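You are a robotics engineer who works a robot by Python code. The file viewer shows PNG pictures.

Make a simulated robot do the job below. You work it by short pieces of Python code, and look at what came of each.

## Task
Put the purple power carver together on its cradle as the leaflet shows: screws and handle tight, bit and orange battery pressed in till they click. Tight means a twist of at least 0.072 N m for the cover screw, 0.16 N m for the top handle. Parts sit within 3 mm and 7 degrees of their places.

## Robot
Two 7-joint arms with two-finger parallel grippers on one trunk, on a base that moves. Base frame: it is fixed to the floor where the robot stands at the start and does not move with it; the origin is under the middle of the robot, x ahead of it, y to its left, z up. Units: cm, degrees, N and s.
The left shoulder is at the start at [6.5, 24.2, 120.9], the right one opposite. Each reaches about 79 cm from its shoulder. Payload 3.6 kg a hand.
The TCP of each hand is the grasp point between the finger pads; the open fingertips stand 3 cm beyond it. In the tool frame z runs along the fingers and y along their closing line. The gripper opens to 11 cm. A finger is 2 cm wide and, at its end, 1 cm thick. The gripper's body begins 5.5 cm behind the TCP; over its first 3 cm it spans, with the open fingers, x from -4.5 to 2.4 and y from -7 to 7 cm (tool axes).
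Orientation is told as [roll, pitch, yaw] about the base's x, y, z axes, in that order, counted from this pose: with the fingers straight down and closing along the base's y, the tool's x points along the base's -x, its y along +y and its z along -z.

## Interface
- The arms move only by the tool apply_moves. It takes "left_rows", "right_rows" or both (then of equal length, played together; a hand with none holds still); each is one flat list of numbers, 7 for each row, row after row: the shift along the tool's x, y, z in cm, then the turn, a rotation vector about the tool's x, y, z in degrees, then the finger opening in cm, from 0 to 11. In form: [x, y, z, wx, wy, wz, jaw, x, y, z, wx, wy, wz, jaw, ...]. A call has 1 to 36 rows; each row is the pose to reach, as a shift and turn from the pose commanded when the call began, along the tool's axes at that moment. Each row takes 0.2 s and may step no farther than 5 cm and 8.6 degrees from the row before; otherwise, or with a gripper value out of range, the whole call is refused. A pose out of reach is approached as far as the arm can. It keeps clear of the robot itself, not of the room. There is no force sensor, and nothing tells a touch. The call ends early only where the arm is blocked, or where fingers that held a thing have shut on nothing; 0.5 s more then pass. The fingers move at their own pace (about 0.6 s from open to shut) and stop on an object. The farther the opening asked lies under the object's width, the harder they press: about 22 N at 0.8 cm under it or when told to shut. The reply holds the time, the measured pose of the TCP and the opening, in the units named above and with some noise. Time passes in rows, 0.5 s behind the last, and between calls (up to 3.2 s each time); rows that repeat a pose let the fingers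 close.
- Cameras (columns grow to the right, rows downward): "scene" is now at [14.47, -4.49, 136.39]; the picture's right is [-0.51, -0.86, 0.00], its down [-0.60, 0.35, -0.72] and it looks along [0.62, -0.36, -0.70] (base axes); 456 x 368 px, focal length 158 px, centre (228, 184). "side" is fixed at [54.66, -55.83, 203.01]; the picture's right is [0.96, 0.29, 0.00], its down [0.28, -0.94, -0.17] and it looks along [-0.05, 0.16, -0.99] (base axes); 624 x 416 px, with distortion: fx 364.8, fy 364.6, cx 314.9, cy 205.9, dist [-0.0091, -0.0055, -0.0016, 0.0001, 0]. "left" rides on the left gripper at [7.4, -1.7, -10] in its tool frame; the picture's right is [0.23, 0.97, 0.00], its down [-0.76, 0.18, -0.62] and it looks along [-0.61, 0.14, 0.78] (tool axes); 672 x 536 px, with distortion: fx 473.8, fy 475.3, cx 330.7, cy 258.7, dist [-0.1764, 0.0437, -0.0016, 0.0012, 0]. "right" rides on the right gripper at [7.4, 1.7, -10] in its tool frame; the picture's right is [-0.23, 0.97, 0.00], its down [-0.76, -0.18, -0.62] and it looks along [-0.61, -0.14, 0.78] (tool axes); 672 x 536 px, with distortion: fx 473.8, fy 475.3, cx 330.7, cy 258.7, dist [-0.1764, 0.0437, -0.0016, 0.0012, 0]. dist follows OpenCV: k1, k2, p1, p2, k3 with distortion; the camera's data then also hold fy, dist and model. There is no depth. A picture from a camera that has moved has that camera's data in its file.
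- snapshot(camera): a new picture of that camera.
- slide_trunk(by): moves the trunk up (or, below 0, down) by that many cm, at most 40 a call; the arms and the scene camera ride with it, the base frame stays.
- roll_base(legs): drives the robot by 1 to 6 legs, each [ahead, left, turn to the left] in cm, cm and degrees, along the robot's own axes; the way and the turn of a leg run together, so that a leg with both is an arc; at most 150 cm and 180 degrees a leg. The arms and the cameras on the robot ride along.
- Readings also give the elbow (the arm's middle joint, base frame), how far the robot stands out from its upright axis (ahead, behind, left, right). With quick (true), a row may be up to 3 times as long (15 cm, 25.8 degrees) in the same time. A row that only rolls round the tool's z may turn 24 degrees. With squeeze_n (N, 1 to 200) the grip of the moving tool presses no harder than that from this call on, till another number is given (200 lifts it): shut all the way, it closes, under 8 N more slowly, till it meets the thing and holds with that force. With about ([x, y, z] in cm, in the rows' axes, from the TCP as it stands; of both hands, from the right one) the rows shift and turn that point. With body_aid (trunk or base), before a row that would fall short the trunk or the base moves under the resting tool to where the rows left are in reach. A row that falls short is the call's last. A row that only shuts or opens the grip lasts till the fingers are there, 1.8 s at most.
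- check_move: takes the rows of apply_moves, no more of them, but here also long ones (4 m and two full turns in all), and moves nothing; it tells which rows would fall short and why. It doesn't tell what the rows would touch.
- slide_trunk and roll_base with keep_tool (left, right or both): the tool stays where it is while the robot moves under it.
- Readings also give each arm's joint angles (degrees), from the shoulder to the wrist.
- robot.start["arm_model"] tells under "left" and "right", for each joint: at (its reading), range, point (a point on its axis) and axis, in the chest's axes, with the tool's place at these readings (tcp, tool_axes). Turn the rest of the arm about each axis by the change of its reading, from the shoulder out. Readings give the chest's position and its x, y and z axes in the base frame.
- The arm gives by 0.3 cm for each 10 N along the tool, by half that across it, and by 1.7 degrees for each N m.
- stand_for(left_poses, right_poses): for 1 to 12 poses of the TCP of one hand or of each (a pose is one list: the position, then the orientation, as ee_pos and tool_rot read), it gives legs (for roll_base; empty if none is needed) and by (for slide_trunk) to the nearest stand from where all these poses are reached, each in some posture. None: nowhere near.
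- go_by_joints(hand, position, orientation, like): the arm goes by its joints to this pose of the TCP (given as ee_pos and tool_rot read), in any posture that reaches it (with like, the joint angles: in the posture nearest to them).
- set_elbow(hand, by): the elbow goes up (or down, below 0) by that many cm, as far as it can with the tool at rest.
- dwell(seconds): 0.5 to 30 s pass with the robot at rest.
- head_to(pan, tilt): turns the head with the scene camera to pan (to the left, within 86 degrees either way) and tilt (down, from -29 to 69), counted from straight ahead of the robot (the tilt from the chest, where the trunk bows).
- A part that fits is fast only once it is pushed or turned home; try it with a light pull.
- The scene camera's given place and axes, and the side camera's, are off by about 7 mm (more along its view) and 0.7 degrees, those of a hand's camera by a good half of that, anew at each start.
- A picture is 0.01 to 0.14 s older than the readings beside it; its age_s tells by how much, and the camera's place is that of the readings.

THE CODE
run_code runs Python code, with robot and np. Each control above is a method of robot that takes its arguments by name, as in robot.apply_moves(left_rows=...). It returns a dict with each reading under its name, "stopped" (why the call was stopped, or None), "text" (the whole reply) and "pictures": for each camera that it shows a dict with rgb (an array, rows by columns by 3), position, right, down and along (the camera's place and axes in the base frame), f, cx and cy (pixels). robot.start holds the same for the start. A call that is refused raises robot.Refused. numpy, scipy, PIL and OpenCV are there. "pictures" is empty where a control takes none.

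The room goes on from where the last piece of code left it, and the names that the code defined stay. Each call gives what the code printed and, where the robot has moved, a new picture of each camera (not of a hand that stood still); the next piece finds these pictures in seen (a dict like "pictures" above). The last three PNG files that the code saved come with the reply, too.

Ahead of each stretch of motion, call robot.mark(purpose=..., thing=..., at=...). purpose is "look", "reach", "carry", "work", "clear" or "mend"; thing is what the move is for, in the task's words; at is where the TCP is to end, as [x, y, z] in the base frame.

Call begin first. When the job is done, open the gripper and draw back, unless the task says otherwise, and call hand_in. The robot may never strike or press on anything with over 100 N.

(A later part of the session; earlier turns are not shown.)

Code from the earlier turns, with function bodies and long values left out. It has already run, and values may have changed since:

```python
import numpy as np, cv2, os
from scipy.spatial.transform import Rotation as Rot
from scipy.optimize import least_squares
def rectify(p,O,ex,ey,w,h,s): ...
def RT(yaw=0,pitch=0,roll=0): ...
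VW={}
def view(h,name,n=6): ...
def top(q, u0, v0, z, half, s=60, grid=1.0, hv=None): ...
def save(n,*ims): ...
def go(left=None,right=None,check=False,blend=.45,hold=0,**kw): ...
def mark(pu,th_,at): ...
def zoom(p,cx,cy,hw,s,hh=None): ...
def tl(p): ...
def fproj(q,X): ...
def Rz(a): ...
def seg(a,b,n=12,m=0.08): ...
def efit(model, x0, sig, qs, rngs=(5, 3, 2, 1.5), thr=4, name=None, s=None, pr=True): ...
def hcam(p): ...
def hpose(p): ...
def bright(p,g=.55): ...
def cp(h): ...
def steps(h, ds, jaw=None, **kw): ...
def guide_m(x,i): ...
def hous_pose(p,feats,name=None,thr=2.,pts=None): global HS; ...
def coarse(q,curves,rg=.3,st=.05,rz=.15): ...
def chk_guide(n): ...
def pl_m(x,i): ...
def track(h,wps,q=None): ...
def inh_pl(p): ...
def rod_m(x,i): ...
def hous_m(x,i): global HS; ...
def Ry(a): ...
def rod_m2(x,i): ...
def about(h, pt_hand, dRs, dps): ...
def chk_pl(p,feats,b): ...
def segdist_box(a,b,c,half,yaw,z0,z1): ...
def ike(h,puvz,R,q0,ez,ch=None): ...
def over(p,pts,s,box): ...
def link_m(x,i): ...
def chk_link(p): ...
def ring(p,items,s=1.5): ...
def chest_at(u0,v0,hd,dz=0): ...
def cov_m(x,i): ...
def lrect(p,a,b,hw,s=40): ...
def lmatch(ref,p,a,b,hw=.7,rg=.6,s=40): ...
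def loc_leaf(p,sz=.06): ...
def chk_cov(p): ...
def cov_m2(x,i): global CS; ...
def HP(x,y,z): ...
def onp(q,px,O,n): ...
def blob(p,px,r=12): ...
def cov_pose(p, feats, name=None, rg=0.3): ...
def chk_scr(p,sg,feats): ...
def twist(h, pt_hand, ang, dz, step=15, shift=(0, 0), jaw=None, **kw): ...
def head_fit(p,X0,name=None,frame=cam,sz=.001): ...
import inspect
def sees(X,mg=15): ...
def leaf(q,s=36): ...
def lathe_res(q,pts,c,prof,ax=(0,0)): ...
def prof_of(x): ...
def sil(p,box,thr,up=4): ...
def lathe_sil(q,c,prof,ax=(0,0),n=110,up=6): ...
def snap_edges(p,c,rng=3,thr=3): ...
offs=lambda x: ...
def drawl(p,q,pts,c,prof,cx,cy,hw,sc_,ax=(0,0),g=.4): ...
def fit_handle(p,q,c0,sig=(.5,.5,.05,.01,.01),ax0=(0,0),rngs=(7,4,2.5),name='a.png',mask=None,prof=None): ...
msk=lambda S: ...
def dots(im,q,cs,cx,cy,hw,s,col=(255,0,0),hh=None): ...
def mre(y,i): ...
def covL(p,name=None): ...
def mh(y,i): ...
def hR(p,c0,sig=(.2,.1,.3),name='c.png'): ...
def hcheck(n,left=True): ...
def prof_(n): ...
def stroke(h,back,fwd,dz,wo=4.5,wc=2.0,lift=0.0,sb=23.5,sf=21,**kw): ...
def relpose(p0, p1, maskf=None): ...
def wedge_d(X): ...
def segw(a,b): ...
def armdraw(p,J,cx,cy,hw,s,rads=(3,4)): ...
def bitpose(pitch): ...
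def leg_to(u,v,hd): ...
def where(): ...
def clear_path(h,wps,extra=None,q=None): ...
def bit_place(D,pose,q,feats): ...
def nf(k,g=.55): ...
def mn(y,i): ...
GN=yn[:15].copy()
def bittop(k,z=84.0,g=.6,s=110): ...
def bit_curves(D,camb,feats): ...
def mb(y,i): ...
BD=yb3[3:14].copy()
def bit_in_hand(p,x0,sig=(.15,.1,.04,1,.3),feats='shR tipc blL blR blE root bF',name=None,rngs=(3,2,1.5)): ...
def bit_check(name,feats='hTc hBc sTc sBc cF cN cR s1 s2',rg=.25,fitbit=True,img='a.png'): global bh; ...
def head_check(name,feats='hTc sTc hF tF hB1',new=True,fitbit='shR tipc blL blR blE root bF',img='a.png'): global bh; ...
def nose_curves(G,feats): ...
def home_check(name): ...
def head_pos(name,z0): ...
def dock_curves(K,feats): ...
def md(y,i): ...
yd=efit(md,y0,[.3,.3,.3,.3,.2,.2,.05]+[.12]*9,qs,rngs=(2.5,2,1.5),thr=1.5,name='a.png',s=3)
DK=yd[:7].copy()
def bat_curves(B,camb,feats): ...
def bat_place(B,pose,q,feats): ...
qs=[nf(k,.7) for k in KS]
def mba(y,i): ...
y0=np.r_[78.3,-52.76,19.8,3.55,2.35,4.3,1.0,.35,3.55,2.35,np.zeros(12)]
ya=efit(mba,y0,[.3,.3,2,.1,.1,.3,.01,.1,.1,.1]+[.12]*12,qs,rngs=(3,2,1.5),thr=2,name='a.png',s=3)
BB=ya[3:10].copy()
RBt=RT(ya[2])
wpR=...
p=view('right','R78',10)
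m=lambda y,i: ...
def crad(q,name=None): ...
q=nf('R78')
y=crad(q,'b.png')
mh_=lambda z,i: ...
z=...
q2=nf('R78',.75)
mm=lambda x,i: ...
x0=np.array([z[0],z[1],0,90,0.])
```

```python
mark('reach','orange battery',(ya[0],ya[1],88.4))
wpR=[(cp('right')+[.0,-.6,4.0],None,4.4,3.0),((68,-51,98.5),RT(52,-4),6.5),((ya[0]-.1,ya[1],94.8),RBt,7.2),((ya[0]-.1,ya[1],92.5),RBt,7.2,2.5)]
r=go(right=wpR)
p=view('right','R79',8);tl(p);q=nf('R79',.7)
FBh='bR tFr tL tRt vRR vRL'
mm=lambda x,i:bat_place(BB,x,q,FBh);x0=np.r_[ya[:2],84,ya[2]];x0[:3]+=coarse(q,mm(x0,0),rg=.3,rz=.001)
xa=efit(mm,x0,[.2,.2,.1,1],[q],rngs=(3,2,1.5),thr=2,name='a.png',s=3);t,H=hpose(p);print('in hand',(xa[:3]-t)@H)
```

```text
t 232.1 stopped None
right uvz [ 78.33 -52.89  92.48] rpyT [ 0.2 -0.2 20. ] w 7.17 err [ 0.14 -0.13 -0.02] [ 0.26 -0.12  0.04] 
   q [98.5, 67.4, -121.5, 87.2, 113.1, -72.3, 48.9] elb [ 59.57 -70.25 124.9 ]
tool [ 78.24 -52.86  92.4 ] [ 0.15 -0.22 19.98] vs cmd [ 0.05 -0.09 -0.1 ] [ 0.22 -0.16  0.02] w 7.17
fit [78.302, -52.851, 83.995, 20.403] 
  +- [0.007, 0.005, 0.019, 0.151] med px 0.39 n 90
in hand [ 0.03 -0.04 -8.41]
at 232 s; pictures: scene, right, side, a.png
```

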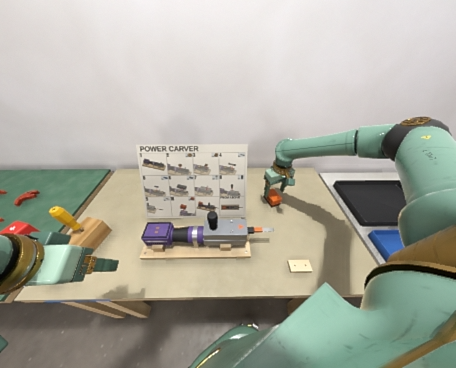

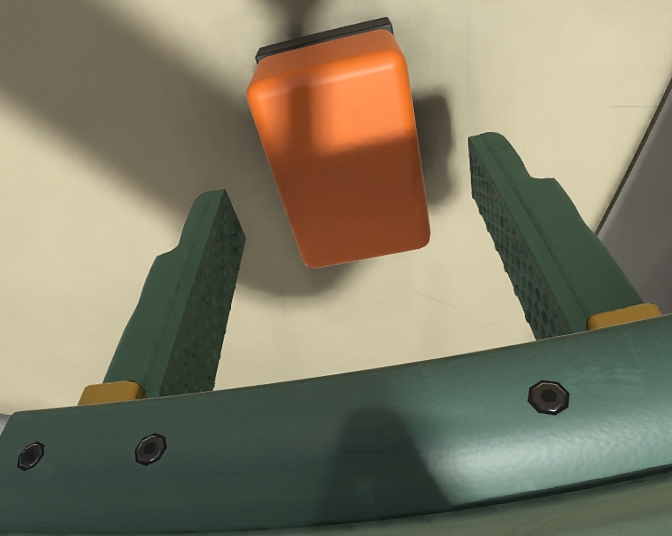

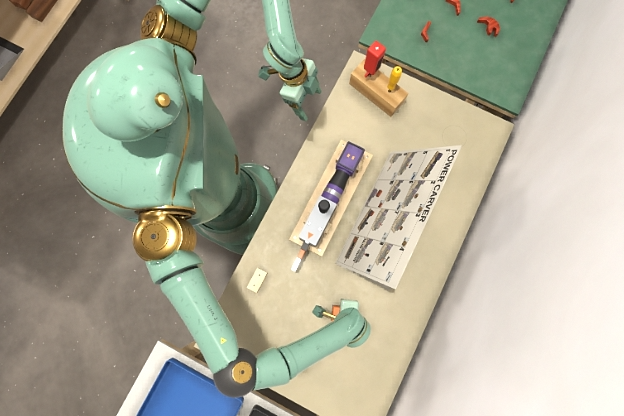

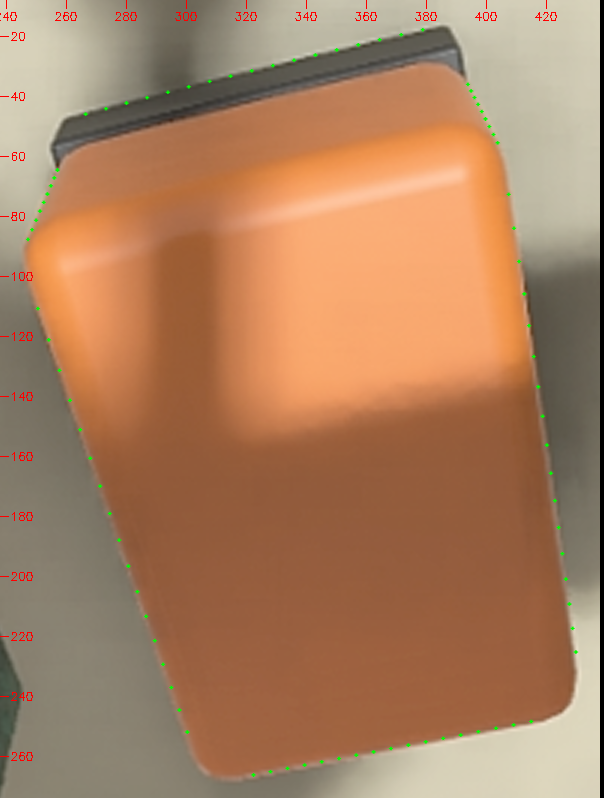

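```python
r=steps('right',[(0,0,-1.1,.1,7.0),(.02,0,-2.8,.25,6.6),(.03,0,-4.0,.3,6.2),(.03,0,-4.0,.3,3.3)])
p=view('right','R80',8);tl(p)
def bat_in_hand(p,x0,sig=(.15,.1,.1,1,.3,.3),feats='bR tFr:.1:.85 tL:.05:.3 tRt:.05:.3 vRR vRL',name=None):
    q=hcam(bright(p,.7));mm=lambda x,i:bat_place(BB,x,q,feats);x0=np.array(x0,float);x0[:3]+=coarse(q,mm(x0,0),rg=.2,rz=.15)
    return efit(mm,x0,sig,[q],rngs=(3,2,1.5),thr=2,name=name,s=2.5)
bt=bat_in_hand(p,[0,0,-4.4,0,0,0],name='a.png')
BL=np.array([(x,y,-4.4) for x in(-3.6,3.6) for y in(-2.4,2.4)]+[(x,y,z) for x in(-1,1) for y in(-4.3,4.3) for z in(-3,2)])
wpR=[((77.8,-52.6,96),None,None,3.0),((68.5,-44,101),RT(62),None,4.2),((66.5,-26,101.5),RT(88),None,4.2),((59.5,-11.5,101.2),RT(89.8),None,4.0),((58.3,-8.45,99.0),RT(89.8),None,1.8)]
clear_path('right',wpR,BL);go(right=wpR+[((58.3,-8.45,96.8),None,None)],check=True)
```

```text
t 233.6 stopped None
right uvz [ 78.28 -52.94  88.47] rpyT [ 0.3 -0.2 20.4] w 4.79 err [ 0.06 -0.18 -0.03] [ 0.35 -0.08  0.14] 
   q [92.3, 64.6, -121.1, 83.2, 111.1, -65.9, 45.7] elb [ 60.09 -68.77 123.21]
tool [ 78.2  -52.84  88.54] [ 0.19 -0.16 20.41] vs cmd [-0.02 -0.08  0.04] [ 0.24 -0.09  0.15] w 4.79
fit [0.144, -0.025, -4.545, -0.248, -0.133, 0.116] 
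  +- [0.007, 0.016, 0.009, 0.187, 0.205, 0.18] med px 0.07 n 66
[ 78.2 -52.7  89.5] e0.0 [93, 65, -121, 84, 112, -68, 47] elb z 124 body 6.6 cam 13.9 wrist 9.2 forearm 10.4 maxu 83.1 load 8.6
[ 78.  -52.7  91.8] e0.0 [96, 67, -120, 87, 112, -72, 49] elb z 124 body 6.6 cam 14.4 wrist 9.6 forearm 10.8 maxu 83.0 load 8.5
[ 77.6 -52.4  94.7] e0.0 [99, 69, -118, 90, 113, -78, 52] elb z 125 body 6.3 cam 15.3 wrist 10.1 forearm 11.3 maxu 82.5 load 8.2
[ 76.5 -51.4  96.5] e0.0 [101, 70, -117, 95, 114, -82, 52] elb z 126 body 5.9 cam 16.3 wrist 10.4 forearm 11.6 maxu 81.4 load 7.3
[ 74.8 -49.9  97.6] e0.0 [103, 71, -116, 100, 113, -84, 49] elb z 126 body 6.3 cam 17.2 wrist 10.7 forearm 11.9 maxu 80.2 load 6.1
[ 73.1 -48.2  98.5] e0.0 [104, 71, -116, 104, 113, -86, 47] elb z 126 body 6.2 cam 18.0 wrist 11.3 forearm 12.5 maxu 78.9 load 4.3
[ 71.4 -46.5  99.4] e0.0 [104, 70, -115, 108, 114, -88, 45] elb z 127 body 6.5 cam 18.7 wrist 12.2 forearm 13.4 maxu 77.5 load 3.9
[ 70.  -44.7 100.1] e0.0 [105, 68, -114, 111, 114, -89, 42] elb z 127 body 6.4 cam 18.9 wrist 13.0 forearm 14.2 maxu 76.3 load 3.5
[ 68.7 -41.9 100.8] e0.0 [105, 64, -114, 113, 115, -89, 40] elb z 127 body 5.1 cam 18.6 wrist 13.9 forearm 15.1 maxu 75.1 load 3.3
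[ 67.8 -37.9 101.2] e0.0 [105, 57, -113, 111, 116, -89, 39] elb z 128 body 5.4 cam 17.7 wrist 14.7 forearm 15.9 maxu 74.2 load 4.3
[ 67.4 -33.8 101.3] e0.0 [104, 50, -112, 108, 117, -88, 36] elb z 128 body 5.9 cam 16.8 wrist 15.2 forearm 16.4 maxu 73.6 load 4.8
[ 66.8 -29.7 101.4] e0.0 [103, 43, -111, 104, 118, -88, 33] elb z 128 body 6.5 cam 16.6 wrist 15.7 forearm 16.9 maxu 72.8 load 5.4
[ 65.8 -25.7 101.4] e0.0 [103, 36, -110, 99, 119, -88, 30] elb z 128 body 7.4 cam 16.9 wrist 16.6 forearm 17.8 maxu 71.6 load 6.3
[ 64.4 -21.9 101.4] e0.0 [102, 29, -109, 95, 120, -88, 32] elb z 128 body 8.6 cam 17.9 wrist 17.7 forearm 18.9 maxu 70.3 load 7.4
[ 62.8 -18.3 101.3] e0.0 [101, 22, -108, 91, 121, -88, 34] elb z 128 body 10.0 cam 19.3 wrist 19.1 forearm 20.3 maxu 68.6 load 8.8
[ 61.1 -14.8 101.3] e0.0 [100, 16, -107, 85, 122, -89, 35] elb z 128 body 11.4 cam 20.7 wrist 20.6 forearm 21.8 maxu 66.9 load 10.3
[ 59.5 -11.4 100.9] e0.0 [99, 9, -107, 79, 123, -89, 35] elb z 127 body 12.6 cam 21.8 wrist 21.8 forearm 23.0 maxu 65.3 load 11.5
[ 58.9 -10.  100.1] e0.0 [98, 6, -107, 76, 123, -89, 35] elb z 126 body 12.7 cam 21.9 wrist 21.9 forearm 23.1 maxu 64.7 load 11.6
[58.5 -8.9 99.3] e0.0 [97, 4, -107, 73, 123, -89, 34] elb z 126 body 12.7 cam 21.9 wrist 21.9 forearm 23.1 maxu 64.3 load 11.6
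[58.3 -8.5 99. ] e0.0 [96, 3, -107, 71, 123, -88, 34] elb z 125 body 12.7 cam 21.9 wrist 21.8 forearm 23.0 maxu 64.1 load 11.6
21 rows: every row is in reach
at 234 s; pictures: scene, right, side, a.png
```

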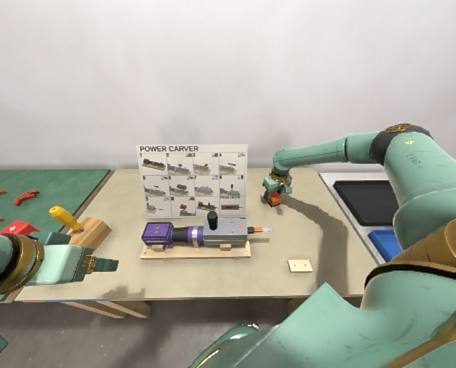

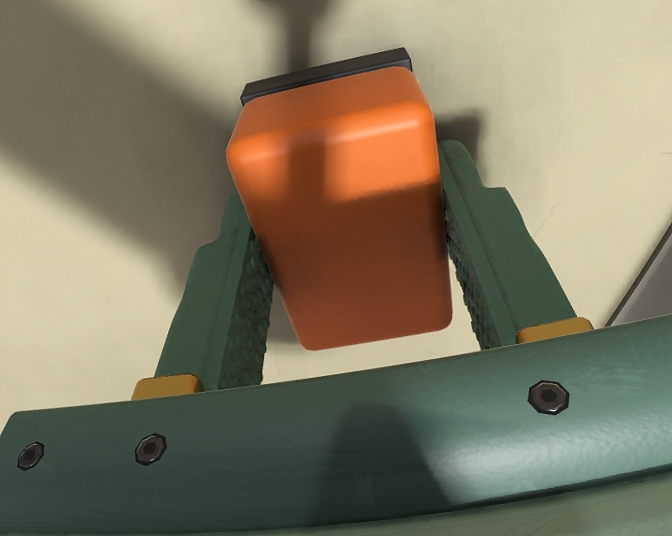

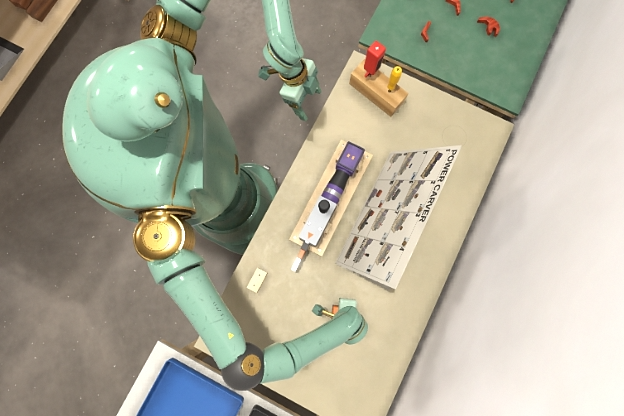

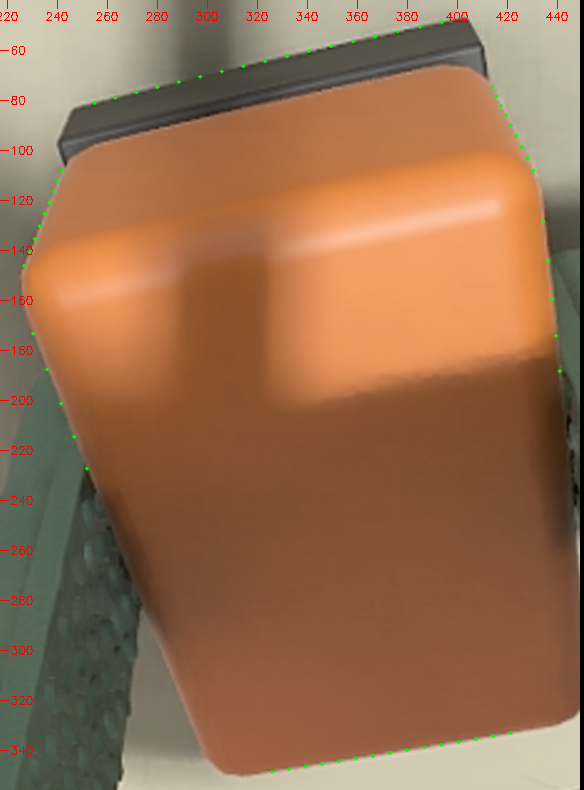

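```python
print({k:v for k,v in robot.snapshot(camera='right').items() if 'width' in k})
mark('carry','orange battery',(58.35,-8.5,97.95))
wpR=[((77.8,-52.6,96),None,None,2.8),((68.3,-44.5,102),RT(62),None,4.2),((67.2,-21,102.3),RT(89),None,4.2),((59.6,-10.3,101.2),RT(89.8),None,3.8),((58.3,-8.55,99.1),RT(89.8),None,1.6)]
r=go(right=wpR)
p=view('right','R81',10);tl(p);pl=view('left','L46',10)
bt=bat_in_hand(p,bt,sig=(.15,.1,.05,.5,.3,1))
save('a.png',zoom(bright(p,.5),330,80,130,4,80));save('b.png',zoom(bright(pl,.5),245,205,75,6))
```

```text
{}
t 238.3 stopped None
right uvz [58.27 -8.77 99.07] rpyT [ 0.2  0.1 90. ] w 4.82 err [-0.03 -0.22 -0.03] [-0.1  0.2  0.2] 
   q [98.3, 2.6, -109.2, 72.4, 124.4, -86.7, 33.3] elb [ 58.87 -36.19 125.9 ]
tool [58.17 -8.59 99.04] [ 0.16  0.19 90.01] vs cmd [-0.13 -0.04 -0.06] [-0.19  0.16  0.21] w 4.82
fit [0.124, -0.02, -4.533, -0.195, -0.172, 0.348] 
  +- [0.008, 0.015, 0.008, 0.174, 0.188, 0.22] med px 0.09 n 66
at 238 s; pictures: scene, right, side, a.png, b.png
```

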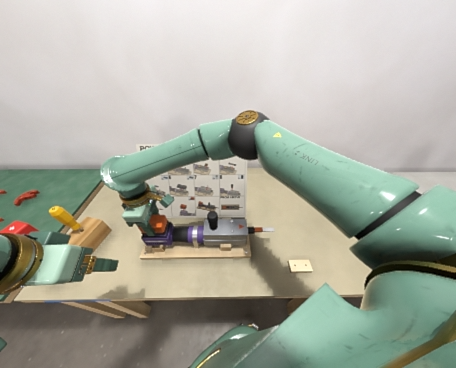

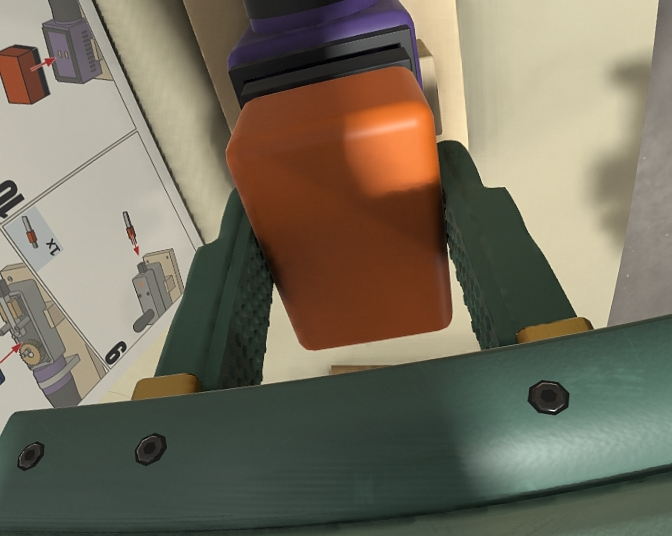

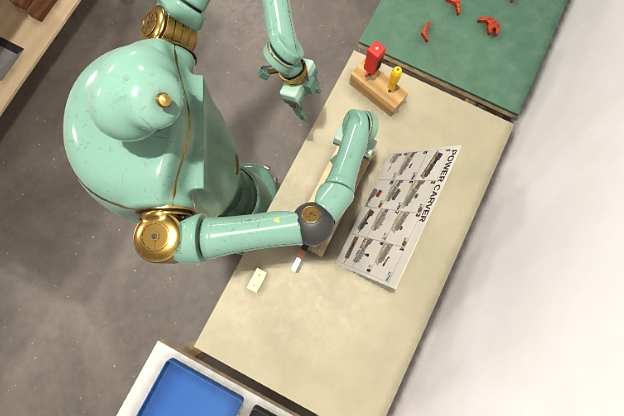

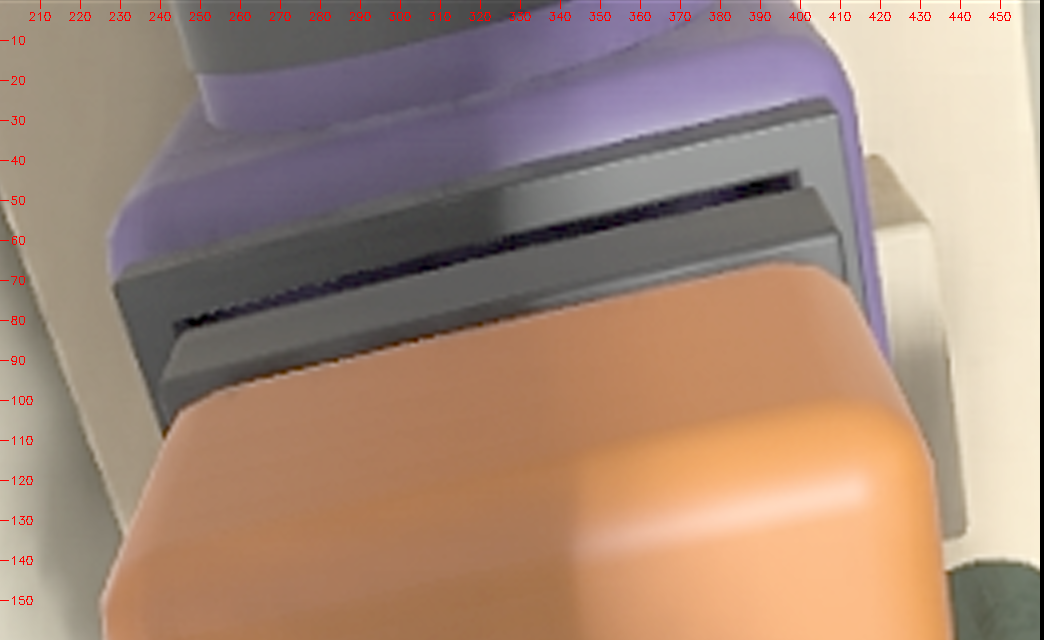

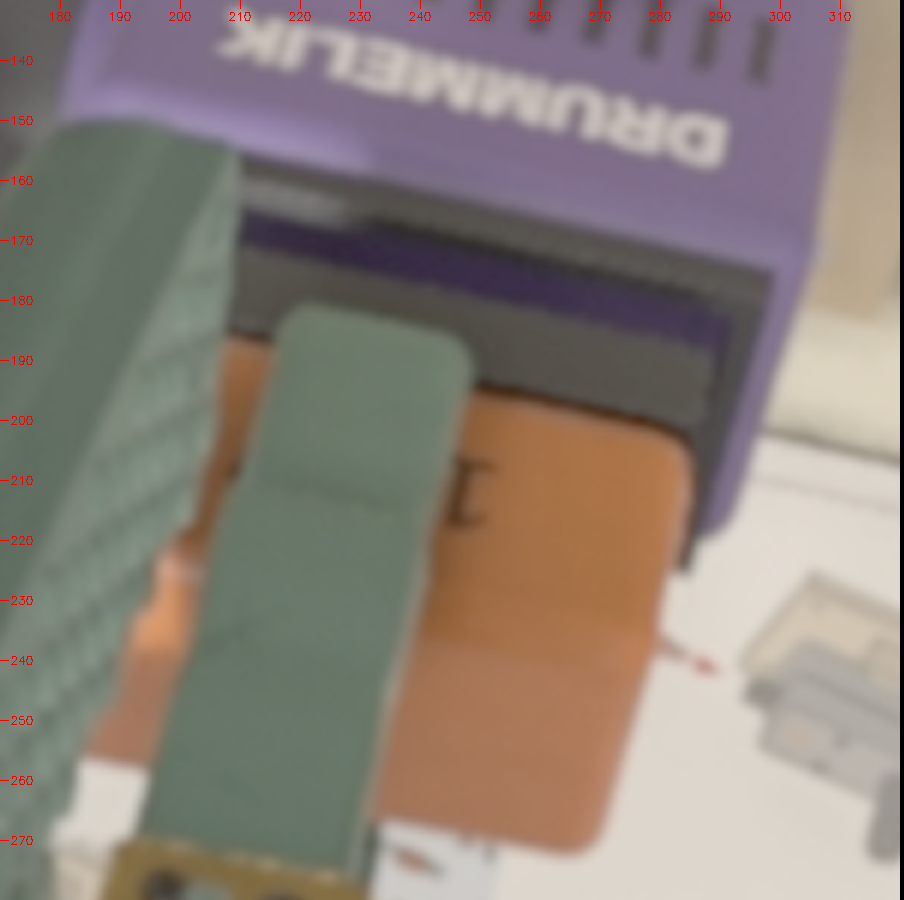

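```python
def dock_check(nr,nl,new=True):
    global bt
    if new: view('right',nr,10);view('left',nl,10)
    p=VW[nr];tl(p);bt=bat_in_hand(p,bt,sig=(.15,.1,.15,.5,.3,1),feats='tFr:.1:.85 tL:.05:.3 tRt:.05:.3 vRR vRL mR')
    q=nf(nr,.5);c0=np.r_[DK[:2],0]
    m=lambda y,i:[(c-c0)@Rz(y[3]).T+c0+y[:3] for c in dock_curves(DK,'gH oH:.05:.4 iH oN:.02:.2 oF:.02:.12')]
    y0=np.r_[coarse(q,m(np.array([0,0,0,-.15]),0),rg=.25,rz=.15),-.15];y=efit(m,y0,[.2,.2,.15,.3],[q],rngs=(2.5,2,1.5),thr=1.5,name='a.png',s=4)
    t,H=hpose(p);b=t+H@bt[:3];Rb=H@Rz(bt[3])@Rot.from_rotvec(np.radians([bt[4],bt[5],0])).as_matrix();d=b-np.r_[DK[:2],DK[3]]-y[:3]
    print('>> right: battery - floor centre',d.round(3).tolist(),'yaw diff %.2f'%(np.degrees(np.arctan2(Rb[1,0],Rb[0,0]))-90-y[3]),'lean',np.degrees(Rb[:2,2]))
    q=nf(nl,.5);m2=lambda y,i:[c+y for c in dock_curves(DK,'gN:.2:.95 oT:.05:.8')]+[c+y for c in dock_curves(DK,'oN:.2:.35')]
    y2=efit(m2,yd[13:16]+coarse(q,m2(yd[13:16],0),rg=.25,rz=.001),[.15,.15,.05],[q],rngs=(2,1.5),thr=1.5,pr=False)
    m3=lambda x,i:bat_place(BB,np.r_[np.r_[DK[:2],DK[3]]+y2+x,89.85],q,'mL:.62:.93 vFL tFr tRt:.72:.95')
    x=efit(m3,d,[.01,.2,.2],[q],rngs=(3,2,1.5),thr=1.5,name='b.png',s=6,pr=False);print('>> left:',x.round(3).tolist());return d
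d=dock_check('R81','L46',new=False)
```

```text
tool [58.17 -8.59 99.04] [ 0.16  0.19 90.01] vs cmd [-0.13 -0.04 -0.06] [-0.19  0.16  0.21] w 4.82
fit [0.235, 0.036, -4.639, -0.288, -0.18, 2.899] 
  +- [0.022, 0.017, 0.019, 0.215, 0.238, 0.425] med px 0.14 n 59
fit [-0.162, 0.005, 0.216, 0.062] 
  +- [0.01, 0.008, 0.03, 0.13] med px 0.23 n 58
>> right: battery - floor centre [-0.09, 0.022, 0.775] yaw diff -0.34 lean [-0.    3.09]
>> left: [-0.09, -0.095, 0.862]
at 238 s; pictures: a.png, b.png
```

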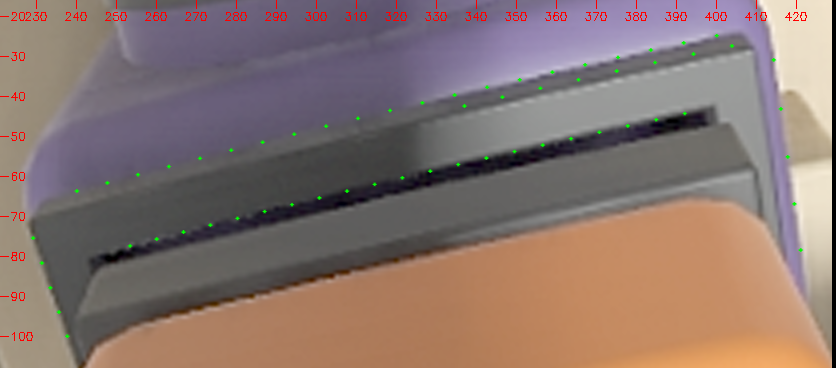

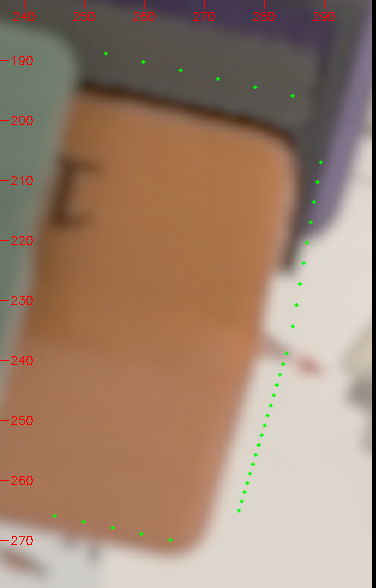

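```python
bt=np.array([0.13,-0.02,-4.535,-.2,-.15,.25])
q=nf('R81',.5);u,v,zt,zf,a,b,w=DK
X=np.array([(u+b+w,v-a-w,zt),(u-b-w,v-a-w,zt),(u+b,v-a,zt),(u-b,v-a,zt)]);xs=np.array([(227.8,71.3),(409,28.3),(243.3,80.3),(399.3,42.7)])-.5
c0=np.r_[DK[:2],0]
s=least_squares(lambda y:np.r_[(fproj(q,(X-c0)@Rz(y[3]).T+c0+y[:3])-xs).ravel()/.4,(y[3]+.15)/.2],np.zeros(4));print(s.x,s.fun*.4);YD=s.x
def dock_check(nr,nl,new=True):
    global bt
    if new: view('right',nr,10);view('left',nl,10)
    p=VW[nr];tl(p);bt=bat_in_hand(p,bt,sig=(.15,.1,.15,.3,.3,.15),feats='tFr:.1:.85 tL:.05:.3 tRt:.05:.3 vRR vRL')
    q=nf(nr,.5)
    def m(y,i):
        cs=dock_curves(DK,'gH iH oF:.02:.12')
        return [(c-c0)@Rz(y[3]).T+c0+y[:3] for c in cs]+[seg((52.34,-12,85.62),(52.34,-5,85.62),14)+y[:3]+CO,seg((64.32,-11,85.62),(64.32,-6,85.62),10)+y[:3]+CO]
    y0=np.r_[YD[:3]+coarse(q,m(YD,0),rg=.2,rz=.15),YD[3]];y=efit(m,y0,[.2,.2,.15,.2],[q],rngs=(2,1.5),thr=1.5,name='a.png',s=3)
    t,H=hpose(p);b=t+H@bt[:3];Rb=H@Rz(bt[3])@Rot.from_rotvec(np.radians([bt[4],bt[5],0])).as_matrix();d=b-np.r_[DK[:2],DK[3]]-y[:3]
    print('>> right: battery - floor centre',d.round(3).tolist(),'yaw diff %.2f'%(np.degrees(np.arctan2(Rb[1,0],Rb[0,0]))-90-y[3]),'lean',np.degrees(Rb[:2,2]))
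    q=nf(nl,.5);m2=lambda y,i:[c+y for c in dock_curves(DK,'gN:.2:.95 oT:.05:.8')]
    s=least_squares(lambda y:np.r_[(fproj(q,np.array([u-DK[5]-w,v+a+w,zf])+y)-[298.3,174.5])/.3,y[2]/.01],np.zeros(3))
    y2=efit(m2,s.x,[.15,.15,.03],[q],rngs=(2,1.5),thr=1.5,pr=False)
    m3=lambda x,i:bat_place(BB,np.r_[np.r_[DK[:2],DK[3]]+y2+x,89.85],q,'vFL tFr tRt:.72:.95')+m2(y2,0)
    x=efit(m3,d,[.01,.3,.3],[q],rngs=(4,2,1.5),thr=1.5,name='b.png',s=6,pr=False);print('>> left:',x.round(3).tolist(),y2);return d
t,H=hpose(VW['R81']);print('by corners',t+H@bt[:3]-np.r_[DK[:2],DK[3]]-YD[:3])
CO=np.zeros(3);mc=lambda o,i:[seg((52.34,-12,85.62),(52.34,-5,85.62),14)+YD[:3]+o,seg((64.32,-11,85.62),(64.32,-6,85.62),10)+YD[:3]+o]
CO=efit(mc,np.zeros(3),[.2,.001,.3],[q],rngs=(4,2,1.5),thr=1.5)
d=dock_check('R81','L46',new=False)
```

```text
[-0.06  0.08 -0.06 -0.09] [-0.47 -0.18  0.78 -0.97  0.67  0.04 -0.98  1.12  0.11]
by corners [-0.14 -0.16  1.15]
fit [0.036, -0.0, -0.02] 
  +- [0.007, 0.001, 0.028] med px 0.09 n 26
tool [58.17 -8.59 99.04] [ 0.16  0.19 90.01] vs cmd [-0.13 -0.04 -0.06] [-0.19  0.16  0.21] w 4.82
fit [0.128, -0.02, -4.535, -0.187, -0.171, 0.272] 
  +- [0.01, 0.016, 0.009, 0.235, 0.187, 0.13] med px 0.09 n 49
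fit [-0.058, 0.202, -0.083, -0.263] 
  +- [0.006, 0.007, 0.024, 0.11] med px 0.16 n 73
>> right: battery - floor centre [-0.138, -0.281, 1.178] yaw diff 0.09 lean [-0.01  0.47]
>> left: [-0.138, -0.092, 1.116] [0.09 0.08 0.  ]
at 238 s; pictures: a.png, b.png
```

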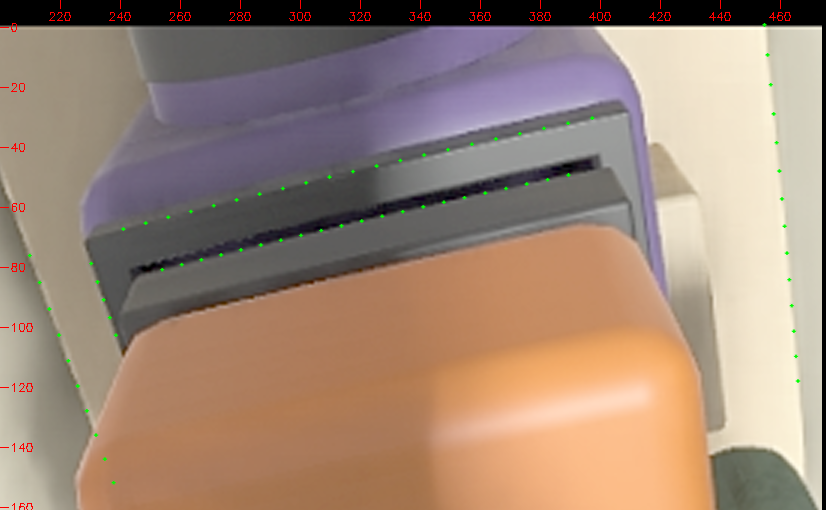

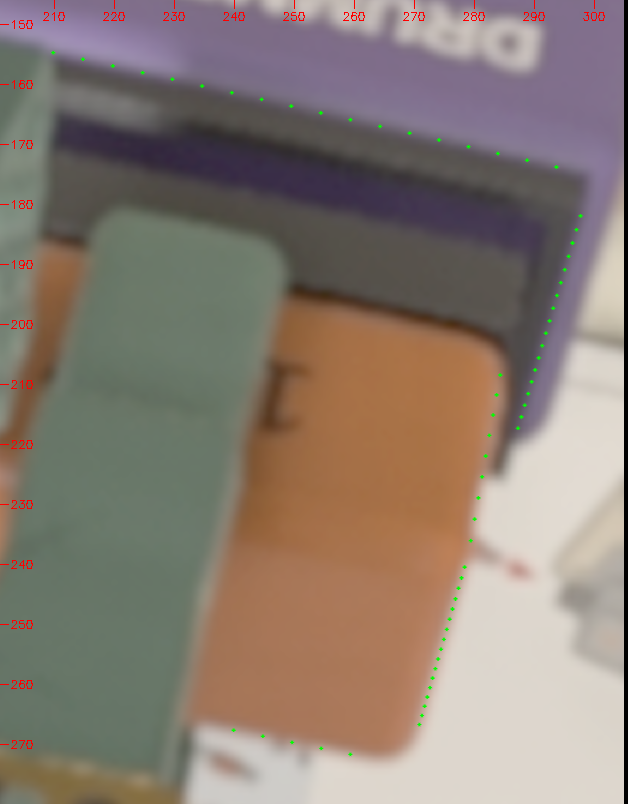

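```python
r=steps('right',[(.07,.07,-.25),(.115,.115,-.52)])
src=inspect.getsource(dock_check).replace("cs=dock_curves(DK,'gH iH oF:.02:.12')","cs=dock_curves(DK,'gH oH:.03:.45 oF:.02:.12')");exec(src)
d=dock_check('R82','L47');save('c.png',zoom(bright(VW['R82'],.5),330,70,130,5,70))
```

```text
t 239.1 stopped None
right uvz [58.38 -8.33 98.61] rpyT [ 0.2  0.1 90. ] w 4.82 err [-0.04  0.1   0.03] [-0.1  0.2  0.2] 
   q [97.4, 1.8, -109.2, 70.7, 124.1, -86.6, 32.5] elb [ 58.99 -35.66 125.5 ]
tool [58.39 -8.33 98.52] [ 0.1   0.17 90.01] vs cmd [-0.03  0.1  -0.06] [-0.17  0.1   0.21] w 4.82
fit [0.127, -0.019, -4.535, -0.185, -0.171, 0.288] 
  +- [0.01, 0.016, 0.009, 0.235, 0.188, 0.13] med px 0.08 n 49
fit [-0.017, -0.003, -0.096, -0.236] 
  +- [0.007, 0.007, 0.025, 0.128] med px 0.19 n 61
>> right: battery - floor centre [0.045, 0.181, 0.667] yaw diff 0.06 lean [-0.07  0.46]
>> left: [0.045, 0.239, 0.617] [0.08 0.09 0.  ]
at 239 s; pictures: scene, right, side, a.png, b.png, c.png
```

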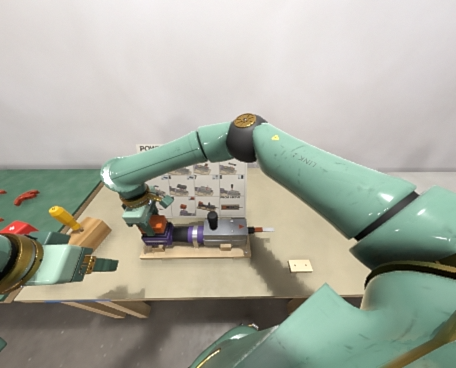

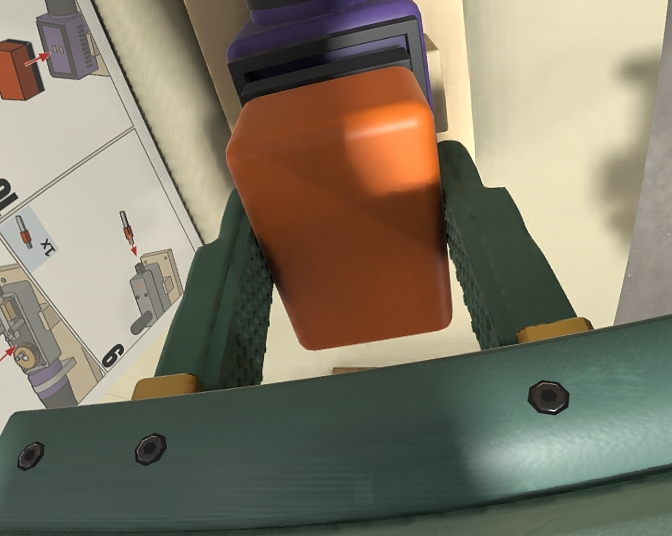

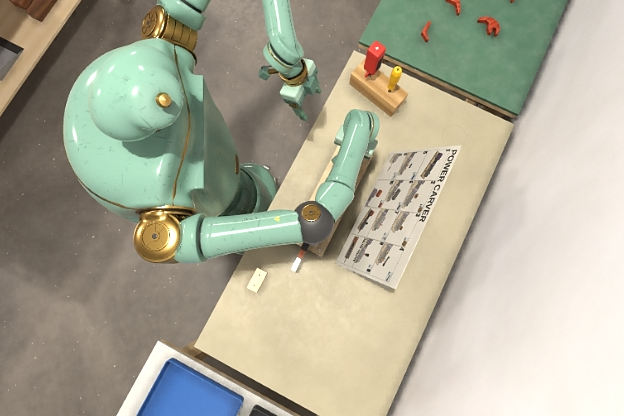

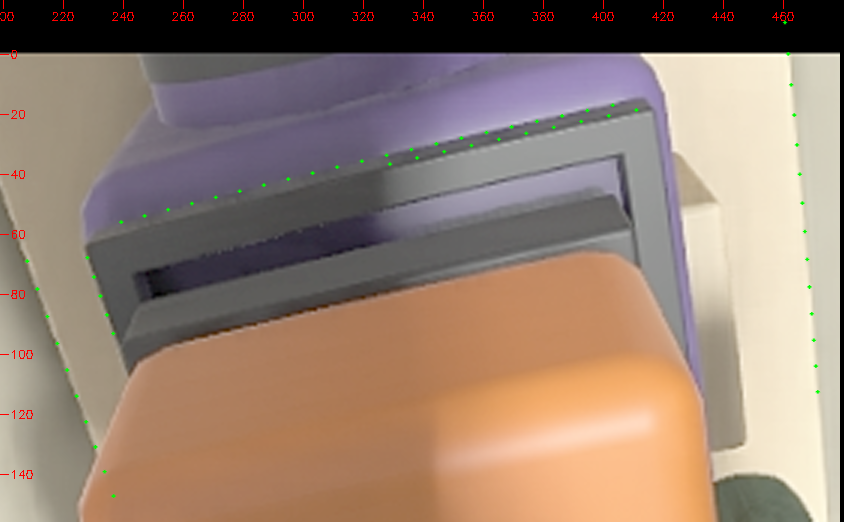

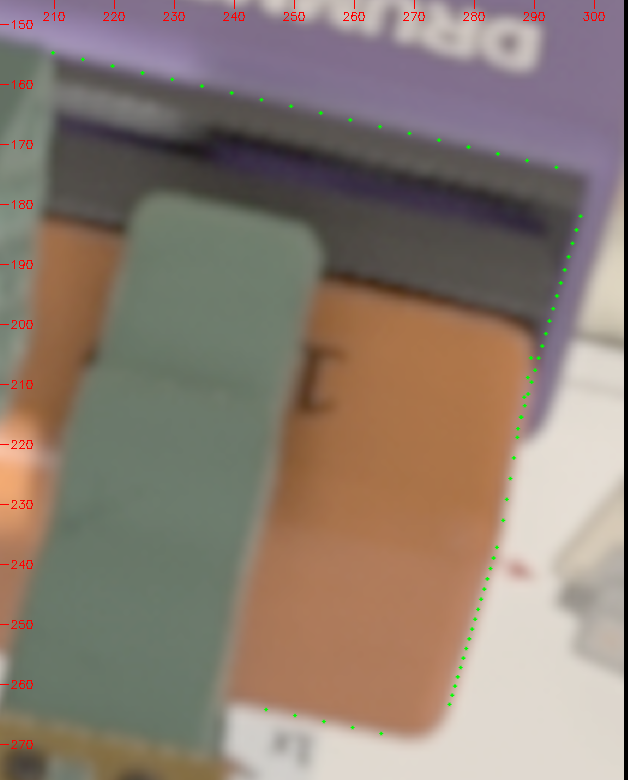

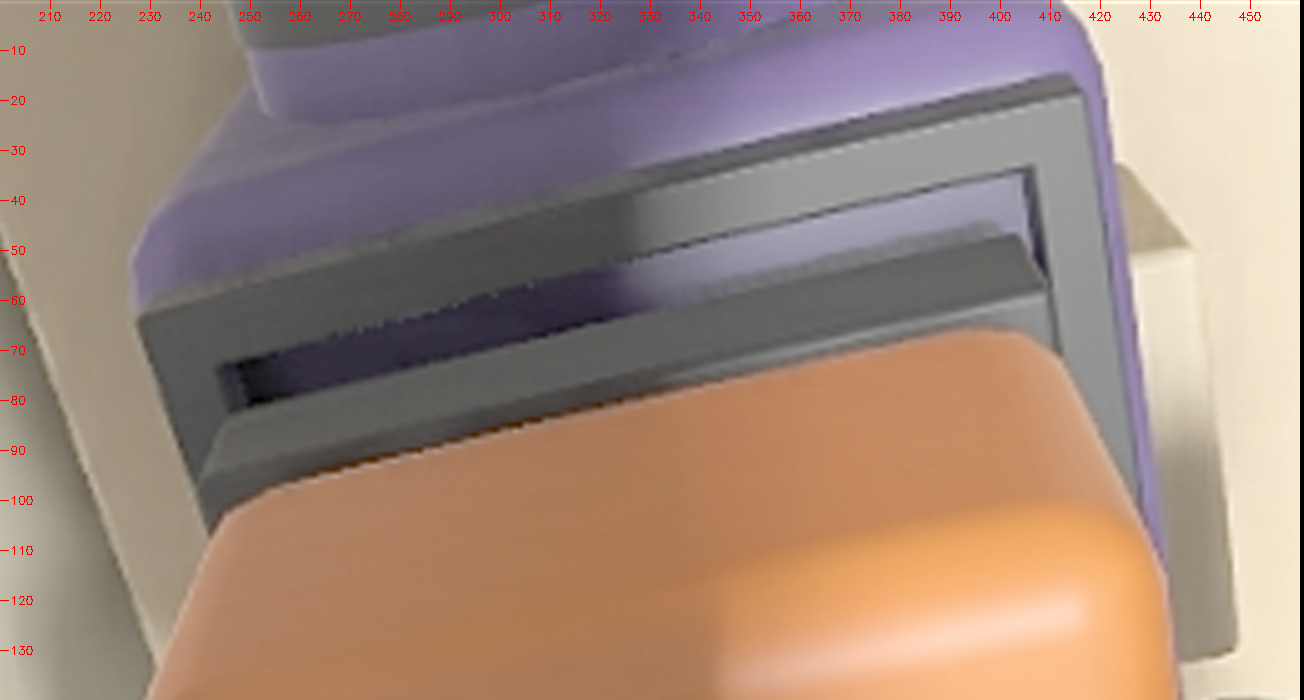

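```python
r=steps('right',[(-.03,-.17,-.08)])
d=dock_check('R83','L48');save('c.png',zoom(bright(VW['R83'],.5),330,70,130,5,70))
```

```text
t 239.6 stopped None
right uvz [58.33 -8.46 98.39] rpyT [ 0.2  0.1 90. ] w 4.82 err [-0.05  0.14 -0.11] [-0.1  0.2  0.2] 
   q [97.5, 2.2, -109.3, 71.6, 123.8, -86.3, 32.9] elb [ 59.06 -35.93 125.61]
tool [58.28 -8.56 98.41] [ 0.17  0.13 89.92] vs cmd [-0.11  0.04 -0.09] [-0.13  0.17  0.12] w 4.82
fit [0.124, -0.02, -4.532, -0.184, -0.186, 0.289] 
  +- [0.01, 0.016, 0.009, 0.234, 0.187, 0.13] med px 0.09 n 49
fit [-0.008, -0.046, -0.099, -0.266] 
  +- [0.006, 0.007, 0.024, 0.116] med px 0.18 n 58
>> right: battery - floor centre [-0.08, -0.006, 0.565] yaw diff -0.00 lean [-0.01  0.42]
>> left: [-0.08, 0.047, 0.501] [0.08 0.09 0.  ]
at 240 s; pictures: scene, side, a.png, b.png, c.png
```

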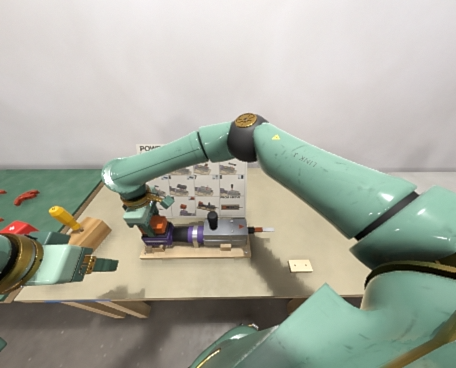

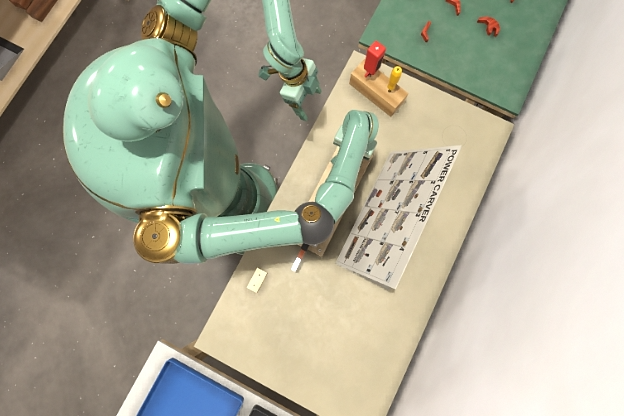

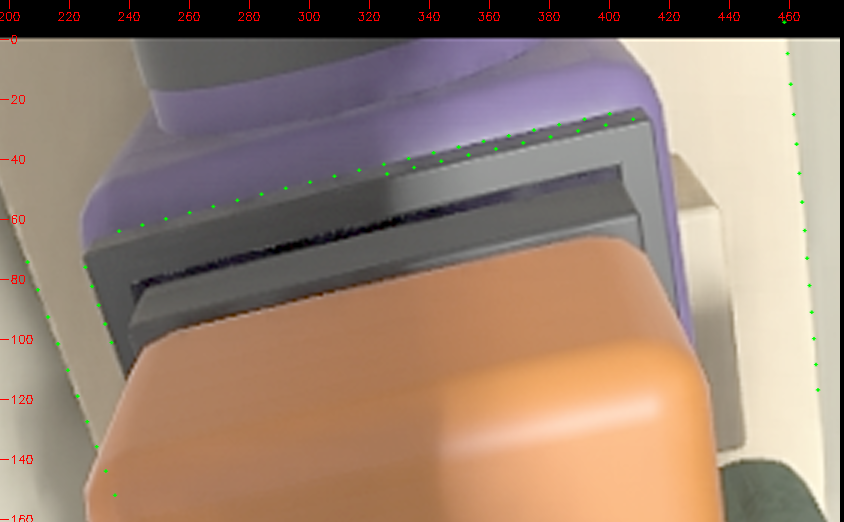

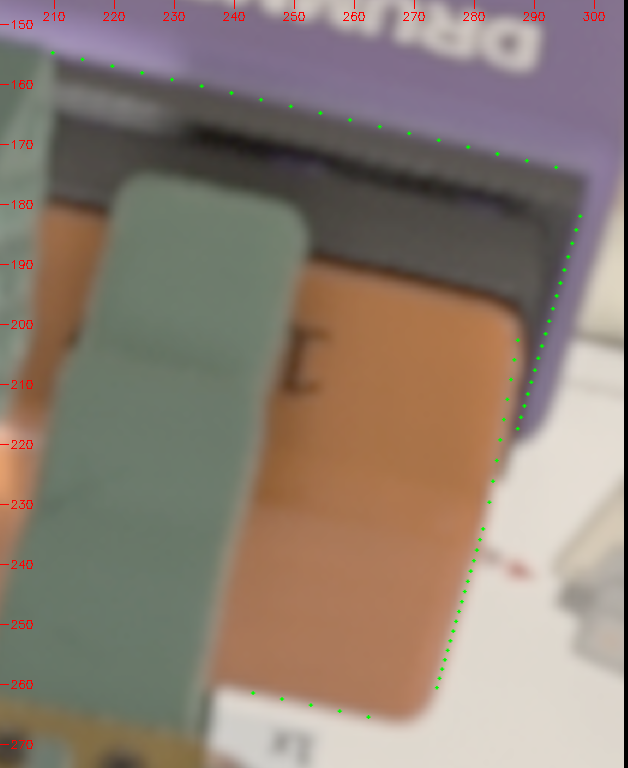

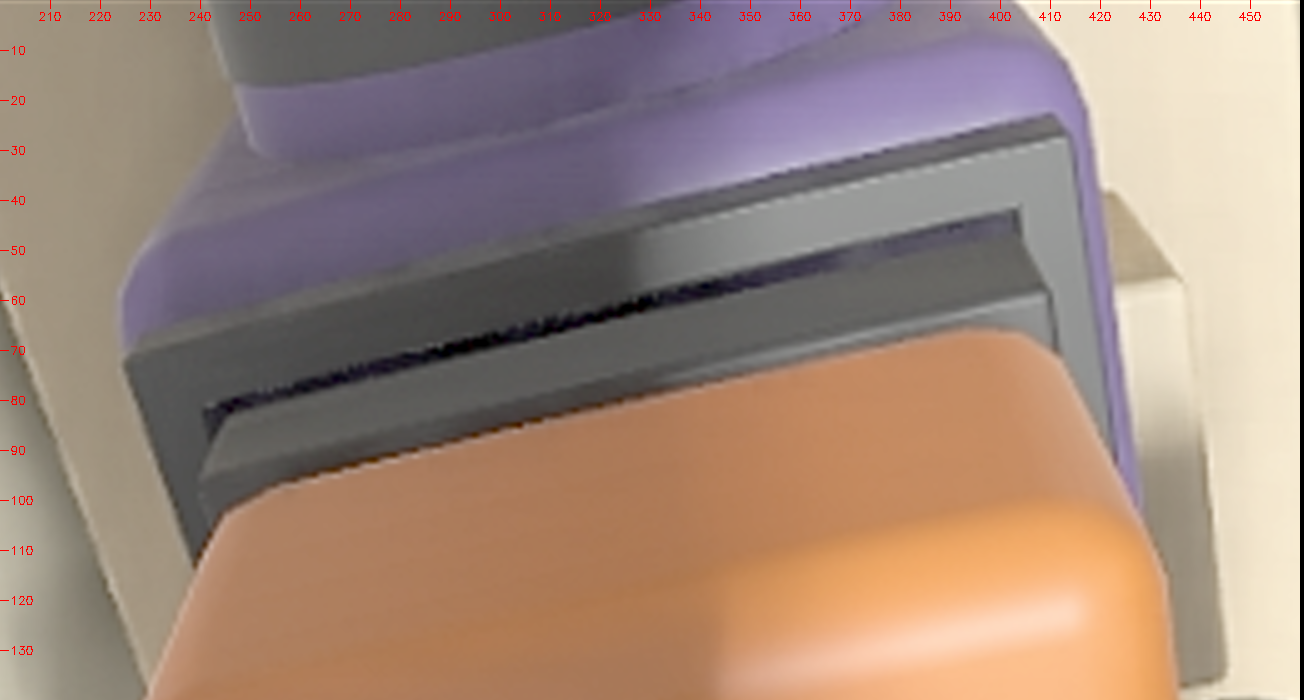

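```python
r=steps('right',[(.04,0,-.03),(.04,0,-.18),(.04,0,-.42)])
d=dock_check('R84','L49');save('c.png',zoom(bright(VW['R84'],.5),330,70,130,5,70))
```

```text
t 241.0 stopped None
right uvz [58.45 -8.59 98.06] rpyT [ 0.3  0.  90. ] w 4.82 err [ 0.02  0.01 -0.02] [0.  0.3 0.2] 
   q [97.0, 2.4, -109.4, 71.4, 123.3, -86.0, 32.5] elb [ 59.18 -36.56 125.4 ]
tool [58.38 -8.6  98.06] [ 0.25 -0.01 90.01] vs cmd [-0.04  0.   -0.02] [0.01 0.25 0.21] w 4.82
fit [0.125, -0.02, -4.532, -0.18, -0.179, 0.289] 
  +- [0.01, 0.016, 0.009, 0.234, 0.192, 0.13] med px 0.07 n 49
fit [-0.004, -0.027, -0.056, -0.243] 
  +- [0.006, 0.007, 0.023, 0.113] med px 0.16 n 59
>> right: battery - floor centre [0.018, -0.053, 0.177] yaw diff 0.08 lean [0.07 0.28]
>> left: [0.018, -0.001, 0.145] [0.01 0.11 0.  ]
at 241 s; pictures: scene, right, side, a.png, b.png, c.png
```

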